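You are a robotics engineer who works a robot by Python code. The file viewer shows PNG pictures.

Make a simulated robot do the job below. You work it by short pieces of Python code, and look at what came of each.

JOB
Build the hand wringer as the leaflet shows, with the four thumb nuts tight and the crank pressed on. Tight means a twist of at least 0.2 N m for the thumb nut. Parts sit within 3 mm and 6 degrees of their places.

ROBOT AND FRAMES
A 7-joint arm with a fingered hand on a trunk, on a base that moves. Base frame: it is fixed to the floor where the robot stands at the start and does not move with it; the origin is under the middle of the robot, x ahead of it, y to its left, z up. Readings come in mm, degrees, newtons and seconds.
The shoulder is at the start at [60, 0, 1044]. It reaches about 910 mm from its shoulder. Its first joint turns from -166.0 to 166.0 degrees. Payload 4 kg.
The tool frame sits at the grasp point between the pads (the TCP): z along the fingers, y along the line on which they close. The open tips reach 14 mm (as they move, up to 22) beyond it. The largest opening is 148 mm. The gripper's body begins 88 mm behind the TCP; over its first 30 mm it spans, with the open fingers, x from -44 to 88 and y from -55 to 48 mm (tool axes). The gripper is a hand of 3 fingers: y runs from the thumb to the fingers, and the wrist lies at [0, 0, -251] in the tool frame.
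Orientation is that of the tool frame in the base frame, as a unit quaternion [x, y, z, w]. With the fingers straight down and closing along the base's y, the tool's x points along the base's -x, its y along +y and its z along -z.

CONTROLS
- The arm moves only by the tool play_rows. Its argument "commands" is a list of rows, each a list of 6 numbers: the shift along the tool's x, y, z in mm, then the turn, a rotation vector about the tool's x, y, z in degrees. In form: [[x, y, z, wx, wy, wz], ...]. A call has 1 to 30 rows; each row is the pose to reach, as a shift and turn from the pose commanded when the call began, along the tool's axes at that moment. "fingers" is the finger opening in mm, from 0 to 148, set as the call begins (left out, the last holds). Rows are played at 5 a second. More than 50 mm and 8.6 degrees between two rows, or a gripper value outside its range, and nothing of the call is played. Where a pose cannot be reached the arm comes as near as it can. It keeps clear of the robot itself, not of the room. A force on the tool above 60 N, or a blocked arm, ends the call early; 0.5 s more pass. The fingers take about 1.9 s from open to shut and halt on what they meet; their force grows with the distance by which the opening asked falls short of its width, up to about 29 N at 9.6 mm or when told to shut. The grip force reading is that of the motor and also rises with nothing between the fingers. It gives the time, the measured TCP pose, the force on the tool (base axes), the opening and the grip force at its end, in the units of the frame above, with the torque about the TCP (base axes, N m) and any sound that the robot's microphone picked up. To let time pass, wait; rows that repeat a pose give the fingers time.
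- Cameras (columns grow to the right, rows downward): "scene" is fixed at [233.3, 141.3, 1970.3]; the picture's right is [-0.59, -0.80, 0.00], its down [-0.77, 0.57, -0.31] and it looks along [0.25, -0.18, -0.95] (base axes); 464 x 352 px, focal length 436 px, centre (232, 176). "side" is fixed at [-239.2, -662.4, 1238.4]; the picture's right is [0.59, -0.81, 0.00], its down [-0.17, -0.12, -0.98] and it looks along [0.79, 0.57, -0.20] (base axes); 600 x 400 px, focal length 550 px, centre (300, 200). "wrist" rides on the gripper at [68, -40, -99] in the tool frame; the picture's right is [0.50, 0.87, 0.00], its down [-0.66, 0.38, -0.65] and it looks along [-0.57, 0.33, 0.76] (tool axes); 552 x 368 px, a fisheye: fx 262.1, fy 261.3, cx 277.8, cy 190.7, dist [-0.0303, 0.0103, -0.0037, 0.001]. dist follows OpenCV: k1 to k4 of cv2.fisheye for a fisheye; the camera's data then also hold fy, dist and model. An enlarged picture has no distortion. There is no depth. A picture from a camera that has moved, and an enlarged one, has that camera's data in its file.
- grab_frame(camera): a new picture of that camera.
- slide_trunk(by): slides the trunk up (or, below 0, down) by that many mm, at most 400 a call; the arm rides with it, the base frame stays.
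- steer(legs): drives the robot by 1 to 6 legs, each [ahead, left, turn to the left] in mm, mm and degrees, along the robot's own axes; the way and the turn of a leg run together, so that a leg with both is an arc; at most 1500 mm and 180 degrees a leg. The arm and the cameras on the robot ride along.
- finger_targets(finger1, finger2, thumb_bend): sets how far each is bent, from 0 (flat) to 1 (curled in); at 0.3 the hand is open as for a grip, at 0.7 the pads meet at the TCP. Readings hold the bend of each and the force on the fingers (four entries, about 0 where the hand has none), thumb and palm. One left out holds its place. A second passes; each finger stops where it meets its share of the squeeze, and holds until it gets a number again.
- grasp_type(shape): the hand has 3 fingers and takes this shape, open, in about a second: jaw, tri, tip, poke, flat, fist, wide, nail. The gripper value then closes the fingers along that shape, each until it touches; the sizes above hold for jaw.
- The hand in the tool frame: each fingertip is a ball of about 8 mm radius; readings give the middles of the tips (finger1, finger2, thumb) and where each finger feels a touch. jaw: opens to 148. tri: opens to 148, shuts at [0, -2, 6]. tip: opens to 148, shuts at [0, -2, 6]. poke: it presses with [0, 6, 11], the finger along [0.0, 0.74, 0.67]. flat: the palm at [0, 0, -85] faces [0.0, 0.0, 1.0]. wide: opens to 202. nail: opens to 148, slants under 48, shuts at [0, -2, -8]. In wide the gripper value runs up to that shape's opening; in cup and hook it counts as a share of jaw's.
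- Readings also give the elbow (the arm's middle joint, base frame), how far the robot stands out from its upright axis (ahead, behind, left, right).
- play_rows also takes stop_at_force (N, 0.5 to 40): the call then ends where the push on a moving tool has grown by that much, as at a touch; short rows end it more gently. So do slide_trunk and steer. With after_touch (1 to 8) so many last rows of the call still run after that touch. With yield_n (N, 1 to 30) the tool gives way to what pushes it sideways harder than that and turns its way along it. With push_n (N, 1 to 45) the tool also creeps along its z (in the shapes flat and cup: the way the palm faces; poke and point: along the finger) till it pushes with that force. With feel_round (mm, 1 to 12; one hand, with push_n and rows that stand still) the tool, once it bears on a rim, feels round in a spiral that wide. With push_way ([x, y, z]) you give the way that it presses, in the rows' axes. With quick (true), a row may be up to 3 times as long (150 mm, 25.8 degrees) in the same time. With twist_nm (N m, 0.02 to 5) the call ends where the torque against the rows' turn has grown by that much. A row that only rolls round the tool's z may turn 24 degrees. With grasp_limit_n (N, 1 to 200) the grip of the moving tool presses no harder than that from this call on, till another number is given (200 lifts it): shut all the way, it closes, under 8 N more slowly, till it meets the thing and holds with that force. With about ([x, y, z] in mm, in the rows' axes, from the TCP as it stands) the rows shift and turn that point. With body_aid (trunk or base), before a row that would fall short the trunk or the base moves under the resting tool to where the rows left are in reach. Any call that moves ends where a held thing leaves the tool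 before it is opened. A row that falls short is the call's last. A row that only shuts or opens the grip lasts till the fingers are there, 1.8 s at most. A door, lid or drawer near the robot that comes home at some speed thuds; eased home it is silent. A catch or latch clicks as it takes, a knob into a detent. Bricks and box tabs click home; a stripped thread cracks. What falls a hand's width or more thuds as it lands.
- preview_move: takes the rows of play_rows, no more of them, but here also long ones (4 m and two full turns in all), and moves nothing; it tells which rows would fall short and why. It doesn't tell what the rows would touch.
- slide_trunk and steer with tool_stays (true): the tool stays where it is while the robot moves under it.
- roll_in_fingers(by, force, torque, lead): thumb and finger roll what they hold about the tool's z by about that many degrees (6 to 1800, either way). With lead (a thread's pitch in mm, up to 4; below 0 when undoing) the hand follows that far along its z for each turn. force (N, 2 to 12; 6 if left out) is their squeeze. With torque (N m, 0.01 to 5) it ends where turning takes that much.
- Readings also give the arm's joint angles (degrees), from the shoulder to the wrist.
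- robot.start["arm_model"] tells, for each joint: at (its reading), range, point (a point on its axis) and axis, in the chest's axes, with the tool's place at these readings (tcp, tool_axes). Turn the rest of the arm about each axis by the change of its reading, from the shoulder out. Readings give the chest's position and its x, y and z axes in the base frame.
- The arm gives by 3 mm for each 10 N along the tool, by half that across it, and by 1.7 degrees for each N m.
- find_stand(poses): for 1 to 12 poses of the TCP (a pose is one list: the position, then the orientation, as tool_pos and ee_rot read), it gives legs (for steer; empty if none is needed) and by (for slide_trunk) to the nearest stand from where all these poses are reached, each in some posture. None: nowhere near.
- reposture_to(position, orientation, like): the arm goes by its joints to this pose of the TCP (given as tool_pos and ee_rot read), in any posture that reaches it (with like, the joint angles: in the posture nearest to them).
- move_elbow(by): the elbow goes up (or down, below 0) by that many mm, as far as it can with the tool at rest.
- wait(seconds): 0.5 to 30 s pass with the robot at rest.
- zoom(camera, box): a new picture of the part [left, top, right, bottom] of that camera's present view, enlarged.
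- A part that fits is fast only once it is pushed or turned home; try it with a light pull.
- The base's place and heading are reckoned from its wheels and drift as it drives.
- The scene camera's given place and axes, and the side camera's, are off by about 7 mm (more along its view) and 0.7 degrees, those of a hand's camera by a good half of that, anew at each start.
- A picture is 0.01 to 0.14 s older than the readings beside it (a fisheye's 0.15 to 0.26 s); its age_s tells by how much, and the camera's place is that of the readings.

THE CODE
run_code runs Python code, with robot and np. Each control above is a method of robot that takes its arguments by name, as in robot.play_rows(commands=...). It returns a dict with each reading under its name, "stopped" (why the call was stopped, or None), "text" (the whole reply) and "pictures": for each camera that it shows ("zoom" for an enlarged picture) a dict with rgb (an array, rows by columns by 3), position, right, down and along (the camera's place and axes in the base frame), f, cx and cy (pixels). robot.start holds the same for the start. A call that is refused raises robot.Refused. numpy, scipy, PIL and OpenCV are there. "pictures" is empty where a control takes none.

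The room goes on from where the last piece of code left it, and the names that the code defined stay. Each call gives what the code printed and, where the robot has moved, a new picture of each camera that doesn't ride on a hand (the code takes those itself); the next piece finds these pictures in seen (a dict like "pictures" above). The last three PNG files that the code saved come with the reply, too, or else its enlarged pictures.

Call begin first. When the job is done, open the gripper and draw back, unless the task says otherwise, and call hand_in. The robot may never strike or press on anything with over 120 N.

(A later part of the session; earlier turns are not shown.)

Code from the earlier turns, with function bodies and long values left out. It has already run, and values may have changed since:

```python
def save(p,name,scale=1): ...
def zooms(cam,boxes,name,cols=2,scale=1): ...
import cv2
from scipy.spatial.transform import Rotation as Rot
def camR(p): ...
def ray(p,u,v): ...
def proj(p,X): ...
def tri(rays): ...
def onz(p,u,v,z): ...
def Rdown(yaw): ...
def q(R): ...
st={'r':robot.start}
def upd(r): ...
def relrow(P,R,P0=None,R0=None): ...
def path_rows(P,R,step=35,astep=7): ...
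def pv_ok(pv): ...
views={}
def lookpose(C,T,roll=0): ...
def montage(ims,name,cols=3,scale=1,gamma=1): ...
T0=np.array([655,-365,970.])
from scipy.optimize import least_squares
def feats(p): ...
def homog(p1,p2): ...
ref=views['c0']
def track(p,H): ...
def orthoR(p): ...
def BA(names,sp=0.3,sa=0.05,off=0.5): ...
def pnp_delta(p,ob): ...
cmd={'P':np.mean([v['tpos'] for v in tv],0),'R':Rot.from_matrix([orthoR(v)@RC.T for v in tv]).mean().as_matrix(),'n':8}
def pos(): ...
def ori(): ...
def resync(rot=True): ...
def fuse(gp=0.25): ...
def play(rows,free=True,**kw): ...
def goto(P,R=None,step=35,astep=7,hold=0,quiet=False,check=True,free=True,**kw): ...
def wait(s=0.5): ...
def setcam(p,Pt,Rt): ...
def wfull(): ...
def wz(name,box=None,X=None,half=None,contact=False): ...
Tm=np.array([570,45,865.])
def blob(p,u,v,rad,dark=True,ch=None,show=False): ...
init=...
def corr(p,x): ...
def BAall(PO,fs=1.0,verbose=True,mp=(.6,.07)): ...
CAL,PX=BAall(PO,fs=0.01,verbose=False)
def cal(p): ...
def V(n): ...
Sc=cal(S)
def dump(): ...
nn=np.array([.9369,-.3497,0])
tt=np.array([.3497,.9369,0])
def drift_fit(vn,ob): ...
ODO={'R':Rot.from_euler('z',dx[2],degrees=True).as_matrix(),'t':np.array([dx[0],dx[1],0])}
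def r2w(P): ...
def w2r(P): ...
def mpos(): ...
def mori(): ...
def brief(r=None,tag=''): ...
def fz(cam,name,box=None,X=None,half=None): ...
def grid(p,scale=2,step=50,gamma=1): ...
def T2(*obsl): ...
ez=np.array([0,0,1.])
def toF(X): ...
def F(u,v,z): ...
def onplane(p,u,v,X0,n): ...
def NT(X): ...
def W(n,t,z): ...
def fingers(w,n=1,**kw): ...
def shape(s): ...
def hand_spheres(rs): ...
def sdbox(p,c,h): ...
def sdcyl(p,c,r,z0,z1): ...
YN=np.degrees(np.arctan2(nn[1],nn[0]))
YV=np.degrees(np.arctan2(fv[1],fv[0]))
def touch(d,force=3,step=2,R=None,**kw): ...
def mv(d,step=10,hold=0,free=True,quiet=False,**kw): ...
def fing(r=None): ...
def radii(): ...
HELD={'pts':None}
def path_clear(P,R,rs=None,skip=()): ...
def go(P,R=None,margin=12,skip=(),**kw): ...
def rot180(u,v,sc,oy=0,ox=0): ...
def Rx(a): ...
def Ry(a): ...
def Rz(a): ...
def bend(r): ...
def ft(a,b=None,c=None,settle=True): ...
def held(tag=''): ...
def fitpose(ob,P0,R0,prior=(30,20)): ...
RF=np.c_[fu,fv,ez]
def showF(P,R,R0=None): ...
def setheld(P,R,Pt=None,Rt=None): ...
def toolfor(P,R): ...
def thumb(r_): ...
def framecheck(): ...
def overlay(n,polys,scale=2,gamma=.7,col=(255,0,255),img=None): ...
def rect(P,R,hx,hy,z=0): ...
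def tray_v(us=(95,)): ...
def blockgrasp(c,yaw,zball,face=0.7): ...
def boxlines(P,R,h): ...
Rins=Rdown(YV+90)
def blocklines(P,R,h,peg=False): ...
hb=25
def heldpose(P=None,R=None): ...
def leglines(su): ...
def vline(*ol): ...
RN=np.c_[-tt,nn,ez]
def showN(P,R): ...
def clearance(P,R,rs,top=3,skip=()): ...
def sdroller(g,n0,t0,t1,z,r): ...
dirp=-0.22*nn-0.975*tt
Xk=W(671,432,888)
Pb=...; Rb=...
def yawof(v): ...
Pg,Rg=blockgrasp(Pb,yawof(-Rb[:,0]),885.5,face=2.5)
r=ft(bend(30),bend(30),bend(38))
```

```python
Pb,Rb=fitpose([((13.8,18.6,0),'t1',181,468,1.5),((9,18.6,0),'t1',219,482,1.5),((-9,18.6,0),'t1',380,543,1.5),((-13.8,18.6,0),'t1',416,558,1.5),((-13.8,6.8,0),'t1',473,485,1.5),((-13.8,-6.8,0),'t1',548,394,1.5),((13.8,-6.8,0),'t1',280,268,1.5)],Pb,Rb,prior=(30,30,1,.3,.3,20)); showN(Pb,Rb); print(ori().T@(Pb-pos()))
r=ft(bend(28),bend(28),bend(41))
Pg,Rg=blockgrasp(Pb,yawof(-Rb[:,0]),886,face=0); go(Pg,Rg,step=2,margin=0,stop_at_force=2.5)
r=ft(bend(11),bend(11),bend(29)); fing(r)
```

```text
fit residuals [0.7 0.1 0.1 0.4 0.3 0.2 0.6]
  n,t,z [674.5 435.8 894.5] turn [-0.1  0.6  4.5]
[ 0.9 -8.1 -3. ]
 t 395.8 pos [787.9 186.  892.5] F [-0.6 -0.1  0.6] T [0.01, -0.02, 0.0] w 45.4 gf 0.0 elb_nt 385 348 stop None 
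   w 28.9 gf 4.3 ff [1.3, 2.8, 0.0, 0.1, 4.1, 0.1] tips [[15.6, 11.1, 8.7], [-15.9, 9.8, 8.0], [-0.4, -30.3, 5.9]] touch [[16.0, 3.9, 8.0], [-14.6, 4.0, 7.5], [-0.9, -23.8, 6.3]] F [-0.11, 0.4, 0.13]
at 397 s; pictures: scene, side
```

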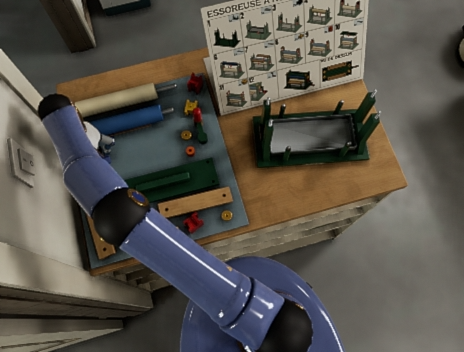

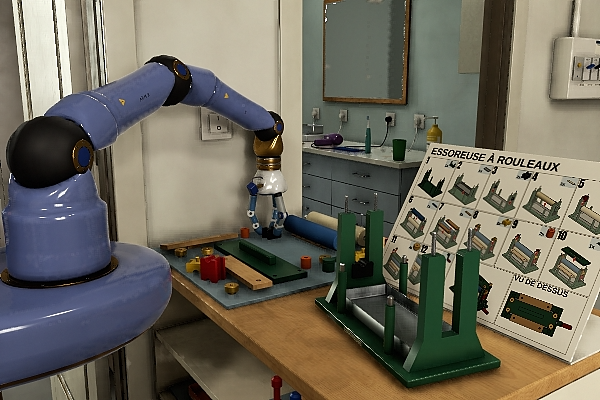

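```python
r=ft(bend(10),bend(10),bend(27)); fing(r)
r=mv([0,0,12],step=3,hold=2,free=False); fing(r); held()
r=go(pos()+[0,0,60]-nn*15,step=12,margin=2); held()
go(W(560,250,1105),step=25); held()
go(F(125,0,1095)+Rins[:,1]*8,Rins,step=25); held(); r=wait(); fing(r)
p=wz('t1',box=[213,120,343,250]); fz('side','t2',X=pos()-[0,0,10],half=33)
montage([views['t1'],views['t2']],'a.png',cols=2,gamma=.45,scale=1.5)
```

```text
w 27.4 gf 7.1 ff [3.4, 3.8, 0.0, 0.1, 7.4, 0.1] tips [[15.2, 10.5, 8.9], [-15.0, 11.2, 9.2], [-0.9, -29.3, 8.0]] touch [[14.2, 4.9, 9.3], [-14.9, 5.3, 8.8], [0.2, -23.9, 8.3]] F [-0.21, -0.25, 2.32]
 t 400.1 pos [788.  185.7 904. ] F [ 0.7 -0.2 -0.7] T [-0.05, 0.02, -0.03] w 27.4 gf 6.6 elb_nt 379 342 stop None 
   w 27.4 gf 6.6 ff [3.3, 3.7, 0.0, 0.0, 7.1, 0.0] tips [[15.2, 10.5, 8.9], [-15.0, 11.2, 9.2], [-0.9, -29.3, 8.0]] touch [[13.5, 4.9, 9.2], [-16.1, 5.0, 9.3], [-0.3, -23.3, 8.6]] F [-0.46, 0.05, -0.11]
 t 401.7 pos [773.6 191.4 962.2] F [ 0.7  0.2 -0.3] T [0.02, -0.01, -0.02] w 27.4 gf 7.5 elb_nt 361 345 stop None 
 t 404.3 pos [ 610.    38.4 1106. ] F [-0.1  0.3 -0.4] T [0.03, 0.0, 0.0] w 27.4 gf 7.3 elb_nt 248 231 stop None 
 t 408.8 pos [ 433.6 -409.2 1092.8] F [ 0.2  0.  -1.3] T [-0.03, 0.01, 0.02] w 27.3 gf 7.4 elb_nt 369 43 stop None 
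   w 27.3 gf 6.9 ff [3.7, 3.5, 0.0, 0.0, 7.1, 0.1] tips [[14.5, 11.2, 8.3], [-15.0, 11.2, 9.2], [-0.9, -29.3, 8.0]] touch [[14.6, 5.8, 8.4], [-15.7, 4.8, 9.6], [-0.4, -22.8, 8.3]] F [0.08, -0.08, -0.3]
at 409 s; pictures: scene, side, a.png
```

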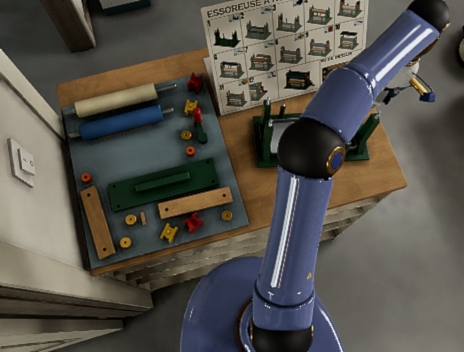

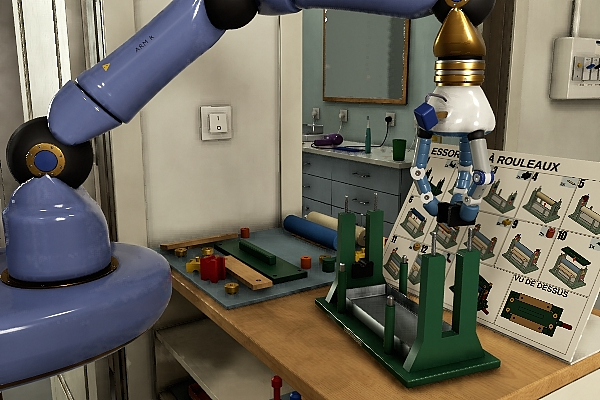

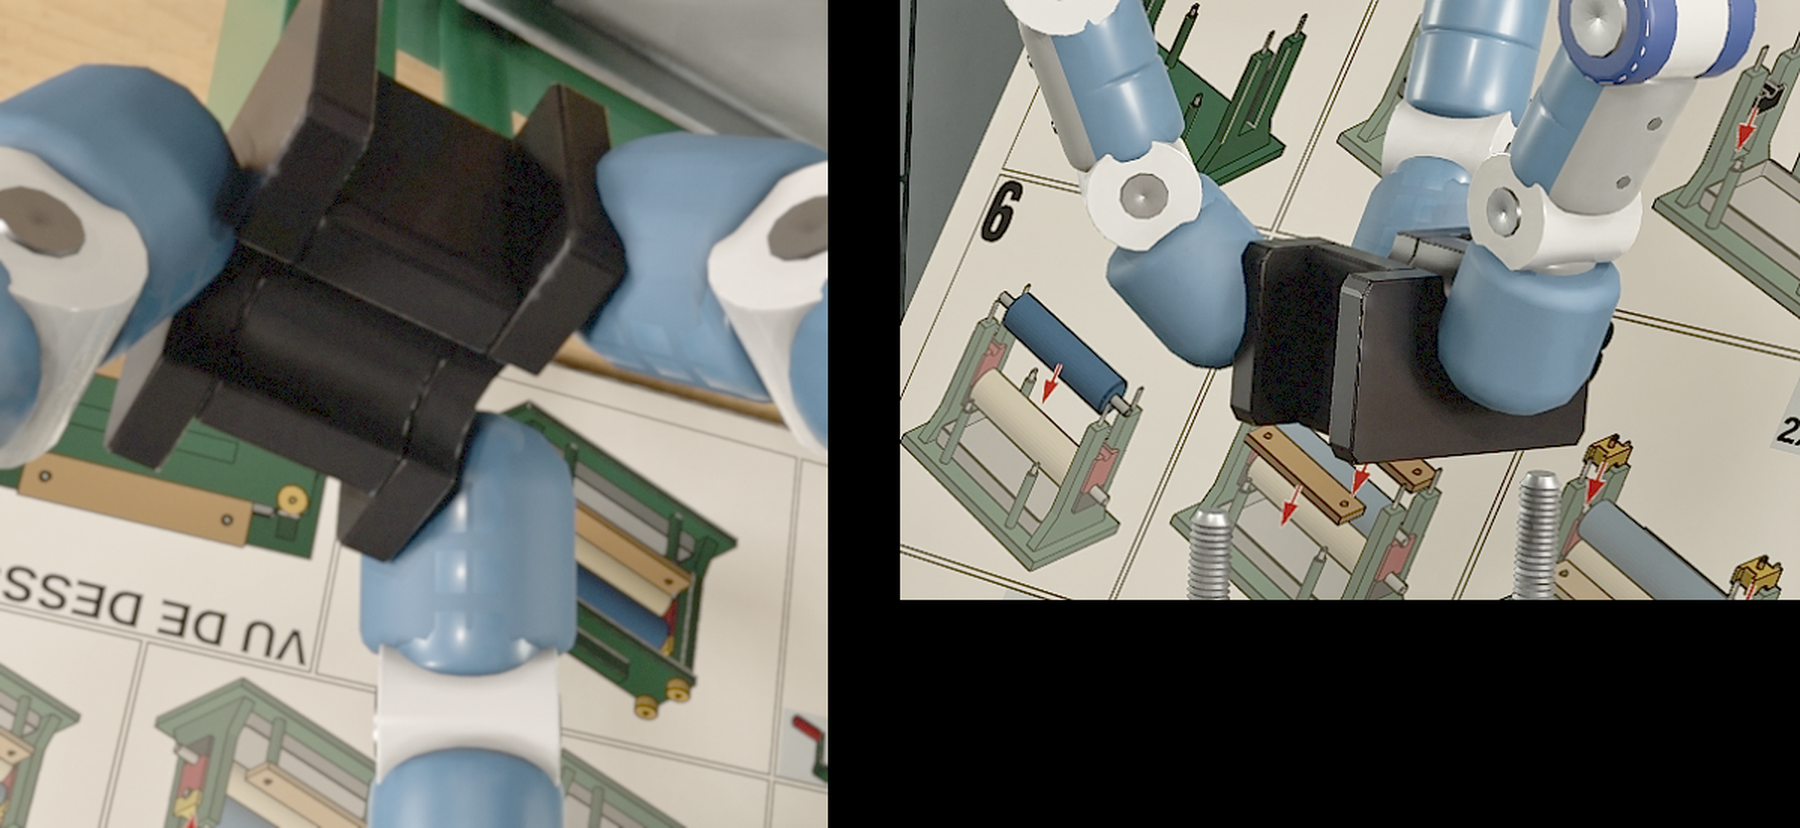

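```python
Pb,Rb=fitpose([((13.8,18.6,0),'t1',110,452,1.5),((9,18.6,0),'t1',155,470,1.5),((-9,18.6,0),'t1',345,543,1.5),((-13.8,18.6,0),'t1',390,561,1.5),((13.8,-6.8,0),'t1',240,240,1.5),((-13.8,-6.8,0),'t1',539,373,1.5),((9,-6.8,0),'t1',295,265,1.5),((-13.8,6.8,0),'t1',456,480,1.5),((13.8,6.8,0),'t1',162,360,1.5),((9,-18.6,0),'t1',361,143,1.5),
((13.8,-18.6,0),'t2',470,282,1.5),((13.8,-18.6,-hb),'t2',457,463,1.5),((13.8,18.6,-hb),'t2',678,443,1.5),((-9,-18.6,0),'t2',371,245,1.5),((-9,-18.6,-hb),'t2',357,425,1.5)],F(125,0,1097),RF)
showF(Pb,Rb); setheld(Pb,Rb); print(HELD['p'])
def mouth(su,h):
    P,R=toolfor(F(125*su,0,1058.5+h+6),RF); go(P,R,margin=3,step=5,astep=2)
    P,R=toolfor(F(125*su,0,1028.2+h+3),RF); r=go(P,R,margin=0,step=4,stop_at_force=2.5); held(); wait()
    p=wz('t1',box=[203,80,353,230]); fz('side','t2',X=F(125*su,0,1040),half=33)
    montage([overlay(n,blocklines(*heldpose(),h),scale=1.5,img=overlay(n,leglines(su),scale=1.5,gamma=.45,col=(255,255,0))) for n in('t1','t2')],'a.png',cols=2)
mouth(1,hb)
```

```text
fit residuals [0.2 0.5 0.3 0.2 0.6 0.4 0.6 0.3 0.1 0.7 0.4 0.3 0.6 1.3 0.4]
  in frame [ 126.5    2.8 1092.8] turn about u,v,z [-1.11, -0.76, 0.69]
[-2.9 -9.5  1.6]
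 t 409.7 pos [ 434.1 -407.2 1089.2] F [ 0.3  0.6 -1.2] T [0.0, -0.05, -0.05] w 27.3 gf 6.8 elb_nt 369 43 stop None 
 t 411.9 pos [ 433.  -405.9 1057.8] F [ 0.   0.4 -0.3] T [-0.02, 0.02, 0.0] w 27.3 gf 7.3 elb_nt 376 45 stop None
at 412 s; pictures: scene, side, a.png
```

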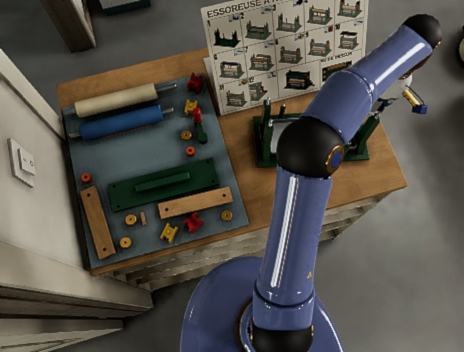

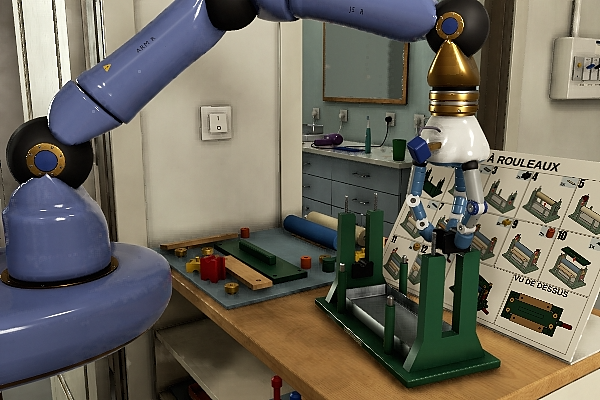

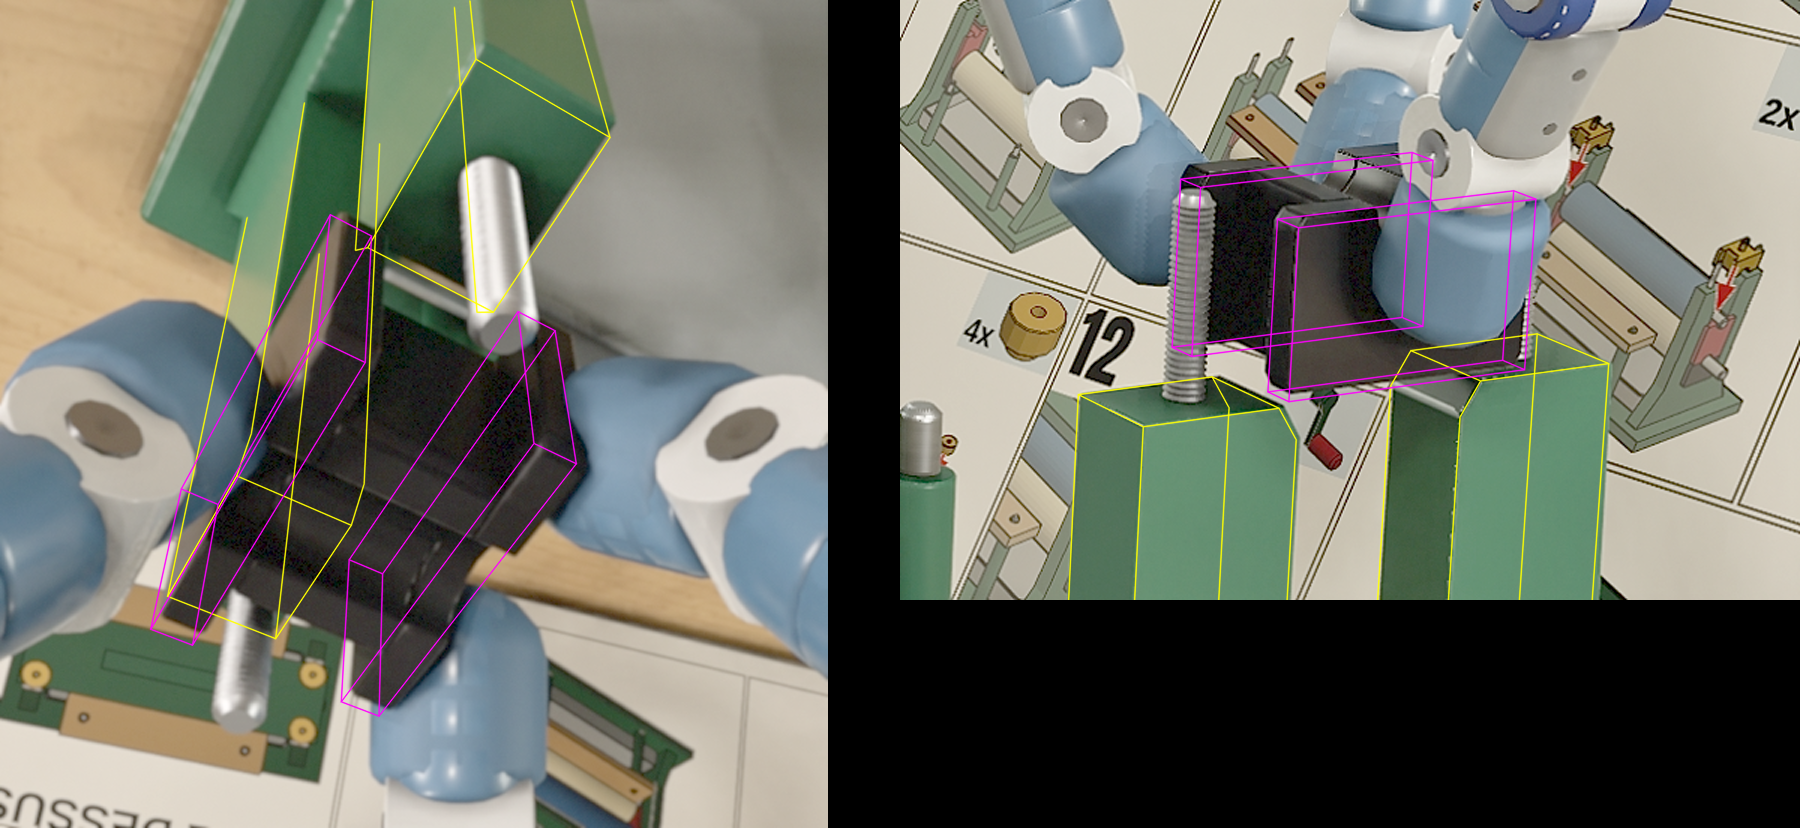

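```python
def anchor(n,ob,sc=1.5,apply=True):
    """shift a wrist view's assumed position so that known points fit; returns the shift"""
    p=V(n)
    def f(x):
        q_=dict(p); q_['position']=p['position']+x
        return np.concatenate([np.cross(np.array(X)-q_['position'],ray(q_,u/sc,v/sc)[1])/.2 for X,u,v in ob]+[x/1.2])
    s=least_squares(f,np.zeros(3)); d=s.x
    print('  view shift (u,v,z)',RF.T@d,'res',(np.linalg.norm(s.fun[:-3].reshape(-1,3),axis=1)*.2).round(1))
    if apply: views[n]['position']=views[n]['position']+d; views[n]['tpos']=views[n]['tpos']+d
    return d
anchor('t1',[(F(133,-39.7,1028.2),477,45),(F(117,-39.7,1028.2),614,122),(F(125,-28,1058.3),503,332),(F(125,28,1058.3),238,712)])
Pb,Rb=fitpose([((13.8,18.6,0),'t1',164,614,1.5),((9,18.6,0),'t1',203,630,1.5),((-9,18.6,0),'t1',357,693,1.5),((-13.8,18.6,0),'t1',394,708,1.5),((-13.8,-6.8,0),'t1',518,553,1.5),((-13.8,6.8,0),'t1',449,642,1.5),
((13.8,-18.6,0),'t2',405,210,1.5),((13.8,-18.6,-hb),'t2',394,389,1.5),((-9,-18.6,0),'t2',307,167,1.5)],*heldpose())
showF(Pb,Rb); setheld(Pb,Rb)
P,R=toolfor(F(125,0,1028.2+hb+3),RF); go(P,R,margin=-1,step=2,astep=1,free=False)
P,R=toolfor(F(125,0,1028.2+hb-12),RF); r=go(P,R,margin=-1,step=1.5,stop_at_force=2.5,free=False); fing(r)
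```

```text
view shift (u,v,z) [-0.1  0.9  1.7] res [0.2 0.1 0.3 0.3]
  fit residuals [0.2 0.4 0.1 0.1 0.5 0.3 0.4 0.6 0.3]
  in frame [ 124.5   -0.5 1058.6] turn about u,v,z [-0.12, 1.7, 0.69]
 t 413.2 pos [ 434.4 -408.  1055.3] F [0.2 0.  0. ] T [0.0, -0.01, 0.02] w 27.3 gf 6.6 elb_nt 374 47 stop None 
 t 415.5 pos [ 433.2 -408.1 1041.7] F [-0.1 -0.1  0.1] T [-0.01, 0.02, 0.02] w 27.3 gf 6.9 elb_nt 380 45 stop None 
   w 27.3 gf 6.9 ff [3.5, 3.6, 0.0, 0.1, 7.1, 0.0] tips [[14.5, 11.2, 8.3], [-15.0, 11.2, 9.2], [-0.9, -29.3, 8.0]] touch [[13.8, 5.1, 8.9], [-15.0, 5.0, 9.4], [-0.1, -23.3, 7.9]] F [-0.1, -0.1, 0.1]
at 415 s; pictures: scene, side
```

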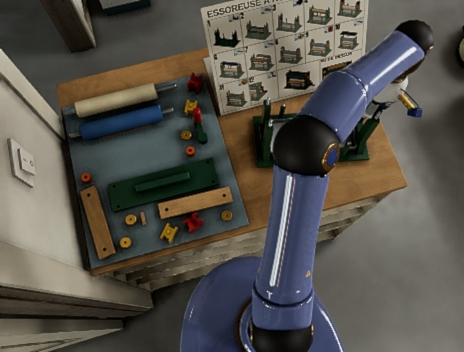

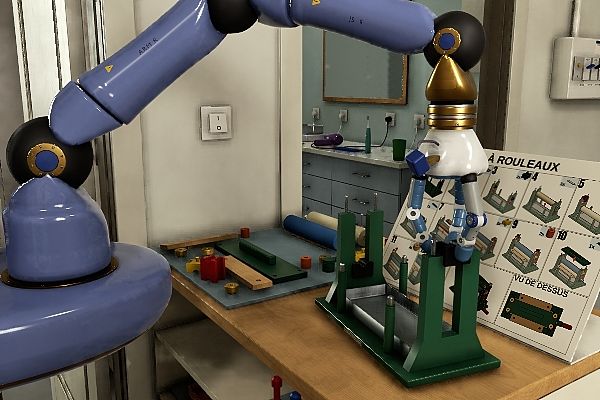

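```python
P,R=toolfor(F(125,0,980),RF); P[2]=978; print(clearance(P,R,radii(),4))
r=go(P,R,margin=-1,step=3,stop_at_force=3,free=False); fing(r)
if not r['stopped']:
    r=upd(robot.finger_targets(finger1=bend(30),finger2=bend(30),thumb_bend=bend(42))); brief(r); r=wait(.7); fing(r)
    r=go(pos()+[0,0,120],step=6,margin=-1,stop_at_force=4); fing(r)
fz('side','t2',X=F(125,0,940),half=33)
montage([overlay('t2',blocklines(F(125,0,914.7+hb),RF,hb),scale=1.5,gamma=.5)],'a.png',cols=1); framecheck()
```

```text
[(2.2, 'leg+1+1', 12), (2.7, 'leg+1-1', 2), (4.1, 'stud+1-1', 40), (5.4, 'stud+1+1', 40)]
 t 420.2 pos [ 433.7 -407.7  977.4] F [-0.9  0.8 -1. ] T [-0.02, 0.01, -0.02] w 27.3 gf 6.6 elb_nt 394 42 stop None 
   w 27.3 gf 6.6 ff [3.3, 3.6, 0.0, 0.0, 7.1, 0.1] tips [[15.1, 11.0, 8.6], [-14.6, 10.5, 9.4], [-0.9, -29.3, 8.0]] touch [[14.6, 2.9, 8.6], [-14.1, 5.2, 8.3], [0.2, -22.3, 7.7]] F [-0.9, 0.8, -1.0]
 t 421.5 pos [ 433.8 -407.7  977.1] F [-0.5  0.3 -0.1] T [0.01, 0.02, -0.02] w 47.9 gf 0.0 elb_nt 394 42 stop None 
   w 49.3 gf 0.1 ff [0.1, 0.0, 0.0, 0.1, 0.0, 0.0] tips [[26.3, 15.5, 6.3], [-26.4, 14.5, 6.0], [-0.3, -43.1, 6.0]] touch None F [-0.25, 0.11, -0.05]
 t 427.4 pos [ 433.3 -407.3 1096.8] F [-0.1  0.4  0.6] T [0.0, -0.04, -0.01] w 49.3 gf 0.1 elb_nt 367 48 stop None 
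   w 49.3 gf 0.1 ff [0.1, 0.0, 0.0, 0.1, 0.0, 0.1] tips [[26.3, 15.5, 6.3], [-26.4, 14.5, 6.0], [-0.3, -43.1, 6.0]] touch None F [-0.1, 0.4, 0.6]
frame shift px (0.23 mm each): [(0, 0.97), (0, 0.98), (0, 0.96), (0, 0.96)]
at 427 s; pictures: scene, side, a.png
```

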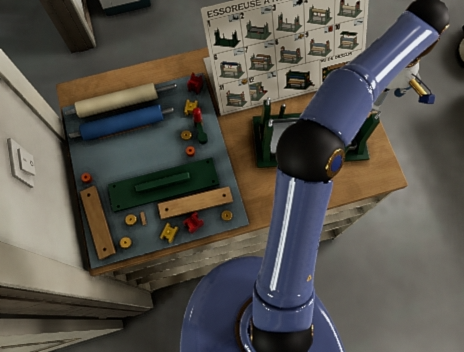

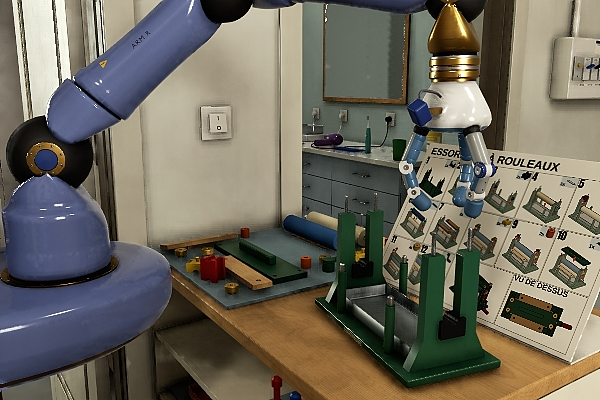

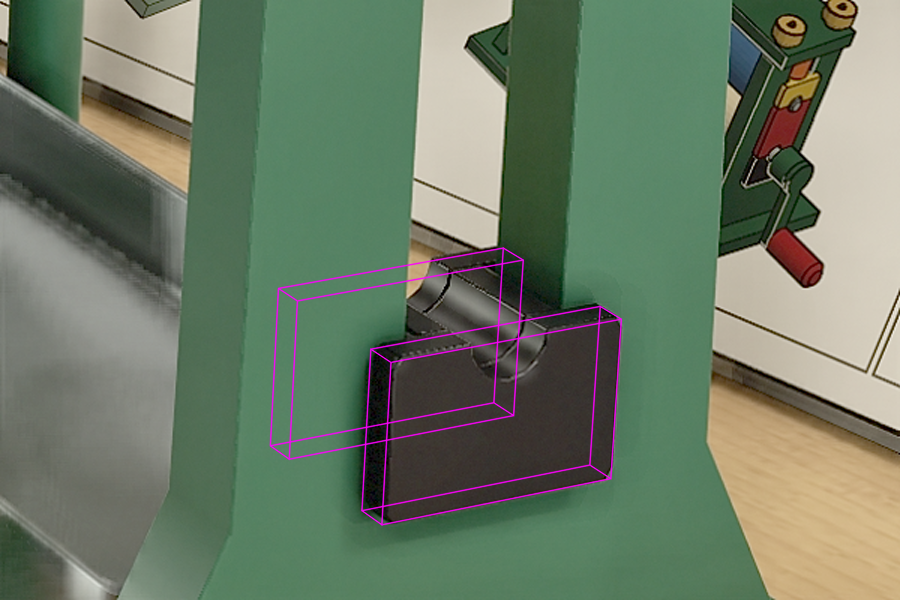

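```python
fingers(148)
go(W(400,-150,1150),Rdown(20))
fz('scene','t1',box=[60,220,260,352]); montage([views['t1']],'a.png',cols=1,scale=2,gamma=.55)
print(st['r']['stands out'],st['r']['robot x, y, heading'],NT(r2w(st['r']['chest position'])))
print('disc edge',NT(onz(Sc,255,255,880)))
for uv in [(153,308),(130,316),(122,332),(100,345)]: print(uv,NT(onz(Sc,*uv,0)))
```

```text
t 430.8 pos [ 321.3 -277.7 1150.5] F [0.4 0.4 0. ] T [0.0, -0.03, 0.01] w 146.9 gf 0.1 elb_nt 236 128 stop None 
[410.0, 343.0, 328.0, 350.0] [123.1, 106.6, -20.7] [  78.   137.7 1142.6]
disc edge [310.4 119.  880. ]
(153, 308) [323.2 528.4   0. ]
(130, 316) [318.3 630.2   0. ]
(122, 332) [264.4 675.9   0. ]
(100, 345) [239.3 774.8   0. ]
at 431 s; pictures: scene, side, a.png
```

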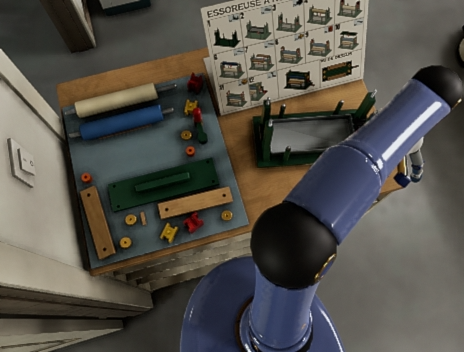

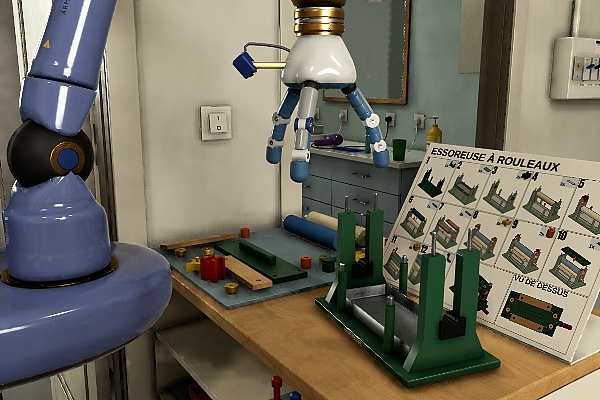

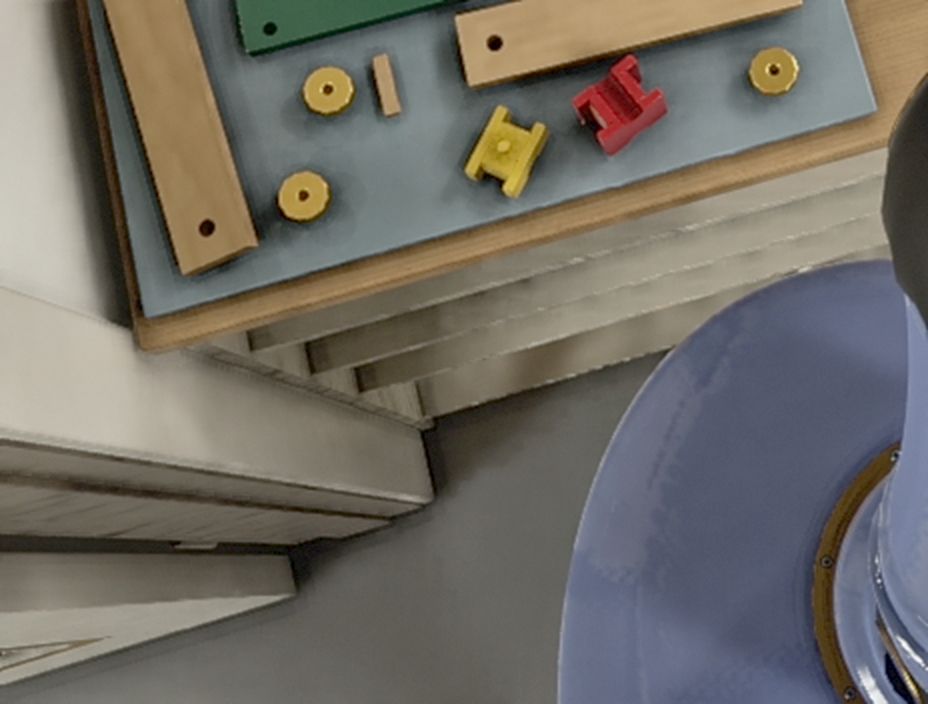

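```python
def relocate(mat=True):
    """after a drive: new odometry correction from wrist views of the leaflet (and the bar's holes)"""
    resync(); 
    for k in range(6): goto(pos()+[0,0,4*(-1)**k],quiet=True)
    ob={}
    for i,(C,roll) in enumerate(RELOC):
        P,R=lookpose(C,T0,roll); go(P,R,quiet=True); wait(); n='n%d'%i; wz(n,box=[178,70,378,270])
        H,_=homog(ref,views[n]); ob[n]={'L%d'%j:uv+.5 for j,uv in track(views[n],H).items() if 'L%d'%j in PX}
    dx=drift_fit(list(ob),ob)
    if mat:
        for i,(P,yaw) in enumerate([([480,0,1100],60),([520,60,1060],20)]):
            go(P,Rdown(yaw),quiet=True); wait(); n='n%d'%(i+3); wz(n,X=Tm,half=105); ob[n]={}; p=V(n)
            for k in mat:
                X=Rz(dx[2])@PX[k]+[dx[0],dx[1],0]; u,v=proj(p,X)[0]
                c=blob(p,u,v,init[k][2]*p['f']/((X-p['position'])@p['along']))
                if c is not None: ob[n][k]=c
        dx=drift_fit(list(ob),ob)
    R_=Rz(dx[2]); t_=np.array([dx[0],dx[1],0])     # old world estimate = R_*world+t_
    ODO['t']=ODO['t']+ODO['R']@t_; ODO['R']=ODO['R']@R_
    cmd['P']=R_.T@(cmd['P']-t_); cmd['R']=R_.T@cmd['R']
RELOC=[([380,-250,1270],0),([400,-150,1290],20),([370,-300,1270],-20)]
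r=upd(robot.steer(legs=[[15,62,0]])); print(r['robot x, y, heading'],NT(r2w(r['chest position'])),r['stopped'],r['stands out']); wait(1)
relocate(mat=['b1R','b1L','barRF','barRB','barLF','barLB']); print(NT(r2w(st['r']['chest position'])))
```

```text
[158.6, 163.5, -20.8] [  93.7  202.1 1142.3] None [411.0, 342.0, 311.0, 351.0]
[ 1.21  2.48 -0.16] 10.891060763571277 156
[[-0.15 -0.07  0.13  0.05 -0.11 -0.07]
 [ 0.08 -0.14 -0.54  0.02 -0.04  0.  ]
 [-0.38  0.57 -0.19  0.01 -0.09 -0.14]]
[ 1.16  2.21 -0.13] 14.635589722085255 188
[[-0.08 -0.04  0.21  0.04 -0.1  -0.09]
 [ 0.14 -0.16 -0.49  0.02 -0.03 -0.02]
 [-0.35  0.63 -0.11 -0.   -0.08 -0.16]
 [-0.19 -0.34  0.25  0.02 -0.05  0.07]
 [-0.04 -0.01 -0.3   0.03 -0.    0.  ]]
[  92.9  199.9 1142.1]
at 448 s; pictures: scene, side, 706_zoom.png, 710_zoom.png, 714_zoom.png
```

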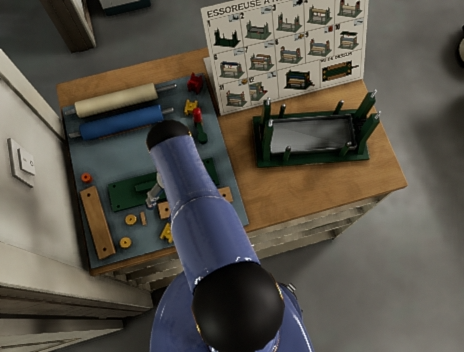

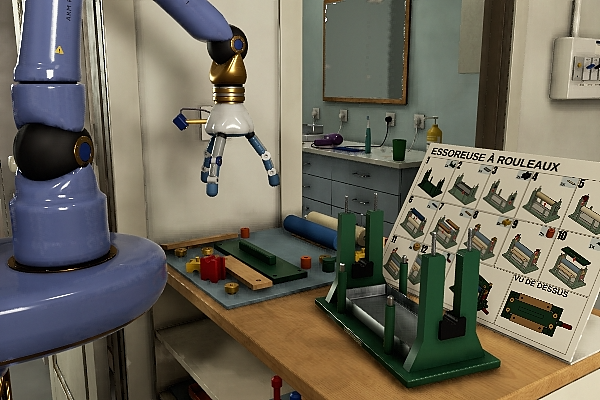

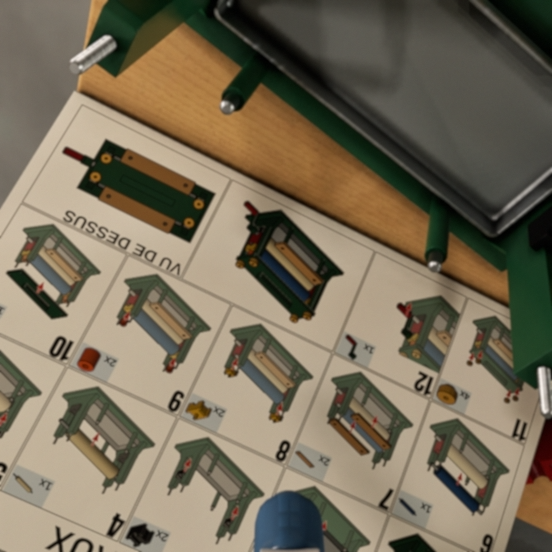

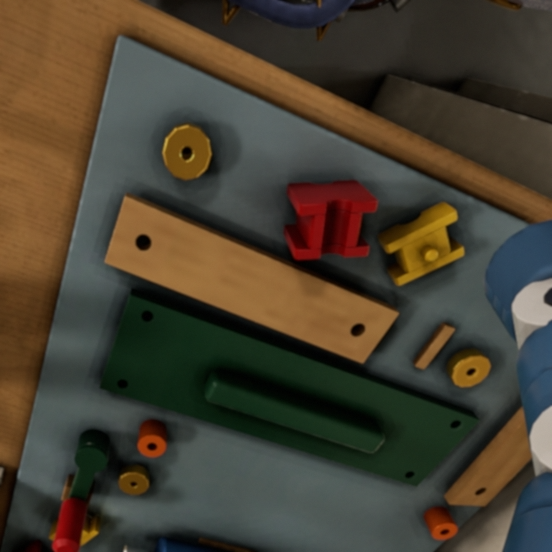

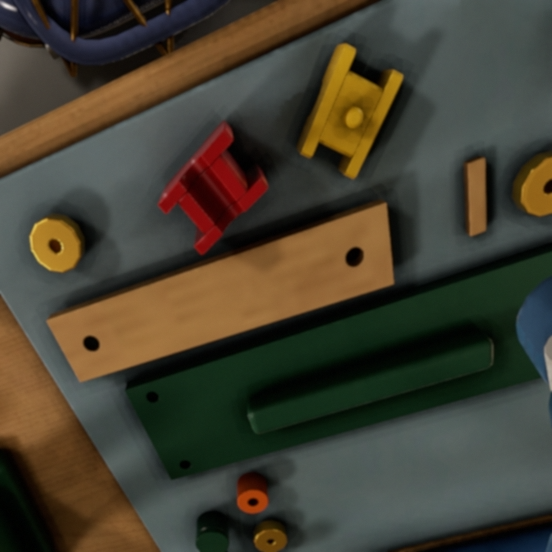

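```python
go(W(730,380,1000),Rdown(YN+0),margin=8); wait(); wz('r0',X=W(790,235,890),half=75); print(st['r']['joint angles'])
go(W(730,330,1000),Rdown(YN+120),margin=8); wait(); wz('r1',X=W(790,480,890),half=65); print(st['r']['joint angles'])
montage([np.rot90(views['r0']['rgb'],2),np.rot90(views['r1']['rgb'],2)],'a.png',cols=2,gamma=.7,scale=1.6)
def Rtilt(yaw,tilt,axis=None):
    """tool down at this yaw, then leaned so that the hand lies towards -n (tilt about t)"""
    axis=tt if axis is None else axis
    return Rot.from_rotvec(np.radians(-tilt)*axis).as_matrix()@Rdown(yaw)
def pvseq(seq):
    """preview a chain of poses; turns are unwrapped by small steps"""
    rows=[relrow(P,R) for P,R in seq]; return robot.preview_move(commands=rows)
print(NT(Rtilt(YN,10)[:,2]))
for tl in (6,9,12,15):
    print(tl,pvseq([(W(790,355,960),Rtilt(YN+179,tl)),(W(812,355,896),Rtilt(YN+179,tl))])['text'][:200])
print(pvseq([(W(600,250,1100),Rdown(YN+175)),(F(0,0,1100),Rdown(YV+179)),(F(0,0,945),Rdown(YV+179))])['text'][:300])
```

```text
t 450.3 pos [ 816.7  101.3 1000.4] F [ 0.5  0.2 -0.1] T [0.01, 0.0, -0.01] w 146.9 gf 0.0 elb_nt 413 343 stop None 
[-32.8, 54.9, -32.8, 58.2, 27.6, 73.6, 4.0]
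 t 454.8 pos [ 799.6   54.1 1003. ] F [-0.4 -0.6 -0.4] T [-0.02, 0.03, 0.03] w 146.9 gf 0.0 elb_nt 421 287 stop None 
[-18.4, 49.1, -10.6, 63.1, 8.7, 68.2, -112.1]
[ 0.2 -0.  -1. ]
6 every row is in reach
fingertips at the last pose, as now bent (base frame): [[825.0, 3.0, 885.0], [876.0, 135.0, 886.0], [964.0, 25.0, 899.0]]
9 every row is in reach
fingertips at the last pose, as now bent (base frame): [[825.0, 3.0, 883.0], [877.0, 135.0, 884.0], [964.0, 25.0, 903.0]]
12 every row is in reach
fingertips at the last pose, as now bent (base frame): [[826.0, 2.0, 881.0], [878.0, 135.0, 882.0], [964.0, 25.0, 907.0]]
15 every row is in reach
fingertips at the last pose, as now bent (base frame): [[827.0, 2.0, 879.0], [878.0, 134.0, 880.0], [963.0, 25.0, 911.0]]
every row is in reach
fingertips at the last pose, as now bent (base frame): [[427.0, -342.0, 939.0], [504.0, -223.0, 939.0], [568.0, -350.0, 939.0]]
at 455 s; pictures: scene, side, a.png
```

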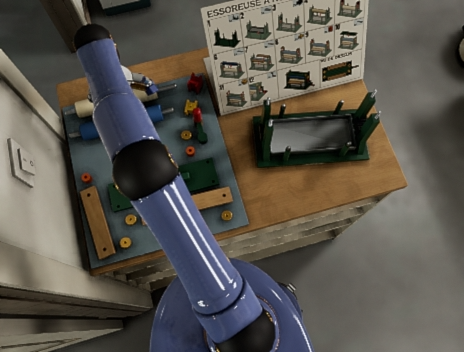

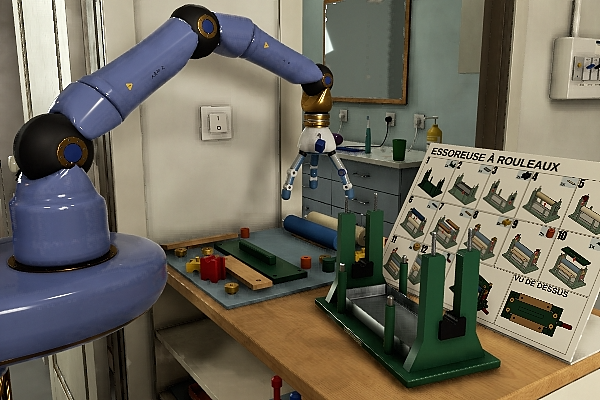

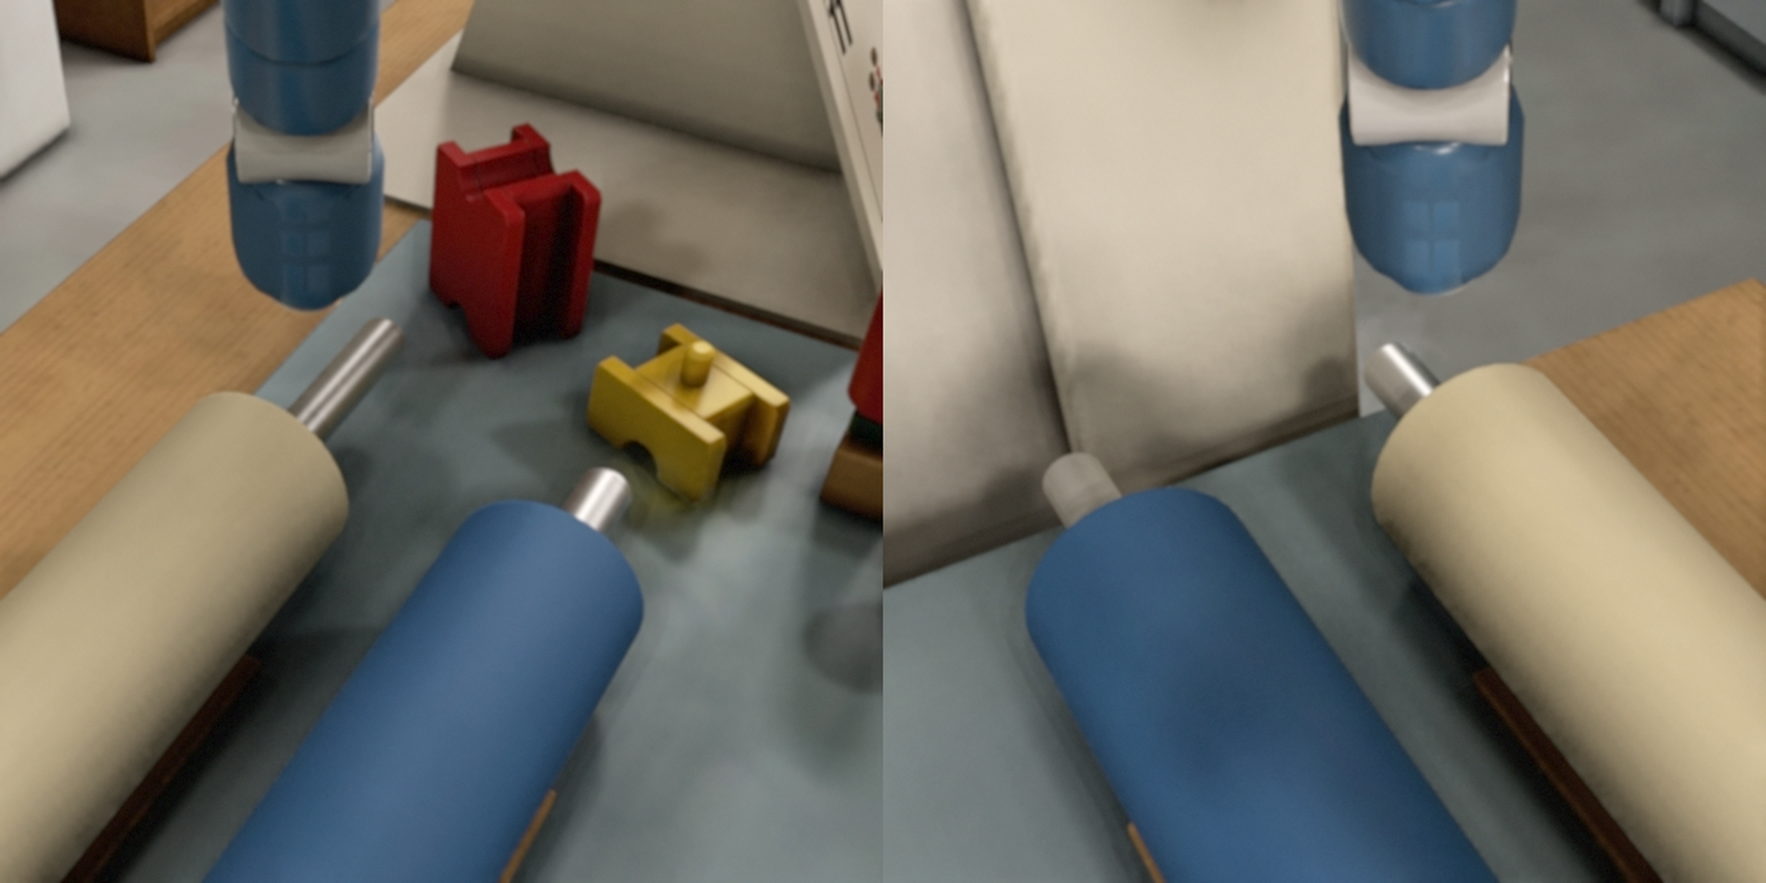

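```python
def cyl_sil(p,A,d,r,s):
    """silhouette points of a cylinder (point A, direction d) at axial offsets s"""
    o=np.array(p['position']); w=(o-A)-d*((o-A)@d); L=np.linalg.norm(w); e1=w/L; e2=np.cross(d,e1); c=r/L; sn=np.sqrt(1-c*c)
    return [np.array([A+d*x+r*(c*e1+sg*sn*e2) for x in s]) for sg in(-1,1)],[(c*e1+sg*sn*e2) for sg in(-1,1)]
def edge_along(p,X,nrm,rng=3.0):
    ds=np.arange(-rng,rng+.01,.1); uv=proj(p,X+ds[:,None]*nrm)-.5; h,w=p['rgb'].shape[:2]
    if uv.min()<1 or uv[:,0].max()>w-2 or uv[:,1].max()>h-2: return None
    pr=cv2.remap(p['_f'],uv[:,0].astype(np.float32)[None],uv[:,1].astype(np.float32)[None],cv2.INTER_LINEAR)[0]
    g=np.linalg.norm(np.gradient(pr,axis=0),axis=1); k=g.argmax()
    if k in(0,len(g)-1): return None
    return uv[k]+.5,g[k]
def fit_cyl(specs,A,d,r,fixr=False,rng=3.0,it=3):
    for itn in range(it):
        rays=[]
        for n,s,sides in specs:
            p=V(n); p['_f']=cv2.GaussianBlur(np.sqrt(p['rgb'].astype(np.float32)),(0,0),1.0)
            Ls,Ns=cyl_sil(p,A,d,r,s)
            for k in sides:
                for X in Ls[k]:
                    e=edge_along(p,X,Ns[k],rng if itn==0 else 1.5)
                    if e is not None: rays.append((*ray(p,*e[0]),n,k))
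        e1=np.cross(d,ez);e1/=np.linalg.norm(e1);e2=np.cross(e1,d)
        def mk(x): dd=d+e1*x[2]/100+e2*x[3]/100; return A+e1*x[0]+e2*x[1],dd/np.linalg.norm(dd),r+(0 if fixr else x[4])
        def f(x):
            A_,d_,r_=mk(x); return np.r_[[(abs((o-A_)@np.cross(v,d_))/np.linalg.norm(np.cross(v,d_))-r_)/.3 for o,v,_,_ in rays],x/5]
        s_=least_squares(f,np.zeros(5),loss='cauchy'); A,d,r=mk(s_.x)
    res=s_.fun[:-5]*.3; print('  ',{(n,k):round(float(np.median([e for e,q_ in zip(res,rays) if q_[2:]==(n,k)])),1) for n,k in sorted({q_[2:] for q_ in rays})})
    return A,d,r
CYL={}
for nm,n0 in(('cream',815),('blue',744.5)):
    sR=np.linspace(-100,-50,8); sL=np.linspace(50,100,8)
    A,d,r_=fit_cyl([('r0',sR,(0,1)),('r1',sL,(0,1)),('sR1',sL,(0,1)),('sR2',np.linspace(-100,-70,6),(0,1))],W(n0,360,890.5),tt.copy(),22)
    CYL[nm]=(A,d,r_); print(nm,NT(A),NT(d*100),r_)
    for k,n,uv in [('shaftL','sR1',{'cream':(112,1038-704),'blue':(161,1316-704)}[nm]),('shaftR','sR2',{'cream':(1427-928,922-704),'blue':(1393-928,1213-704)}[nm]),('bodyR','sR2',{'cream':(1183-928,990-704),'blue':(1252-928,1255-704)}[nm])]:
        print(k,NT(onz(V(n),uv[0]/2,uv[1]/2,A[2])))
def circ(C,d,r,n=24):
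    e1=np.cross(d,[.1,.05,1]);e1/=np.linalg.norm(e1);e2=np.cross(d,e1); return [C+r*(e1*np.cos(a)+e2*np.sin(a)) for a in np.linspace(0,2*np.pi,n+1)]
def rollerlines(A,d,r,long=True): return [circ(A+d*108,d,r),circ(A-d*108,d,r),circ(A+d*142,d,6),circ(A-d*(167 if long else 142),d,6)]
L=rollerlines(*CYL['cream'])+rollerlines(*CYL['blue'],False)
montage([overlay(n,L,scale=1.5) for n in('r0','r1','sR1','sR2')],'a.png',cols=2)
```

```text
{('r0', 0): 0.9, ('r0', 1): 0.0, ('r1', 0): -0.0, ('r1', 1): -0.0, ('sR1', 0): 0.2, ('sR1', 1): 0.1, ('sR2', 0): -0.2, ('sR2', 1): -0.2}
cream [811.4 360.2 895.6] [ 4.1 99.7 -7. ] 21.883486882493077
shaftL [812.2 501.6 895.6]
shaftR [811.5 193.6 895.6]
bodyR [809.8 251.2 895.6]
   {('r0', 0): 0.0, ('r0', 1): 0.9, ('r1', 0): 0.1, ('r1', 1): -0.0, ('sR1', 0): -0.2, ('sR1', 1): -0.1, ('sR2', 0): 0.1, ('sR2', 1): -0.1}
blue [747.2 360.  885.1] [-1.9 99.9  2.7] 22.081607120282385
shaftL [747.5 504.8 885.1]
shaftR [747.3 218.5 885.1]
bodyR [745.9 251.6 885.1]
at 455 s; pictures: a.png
```

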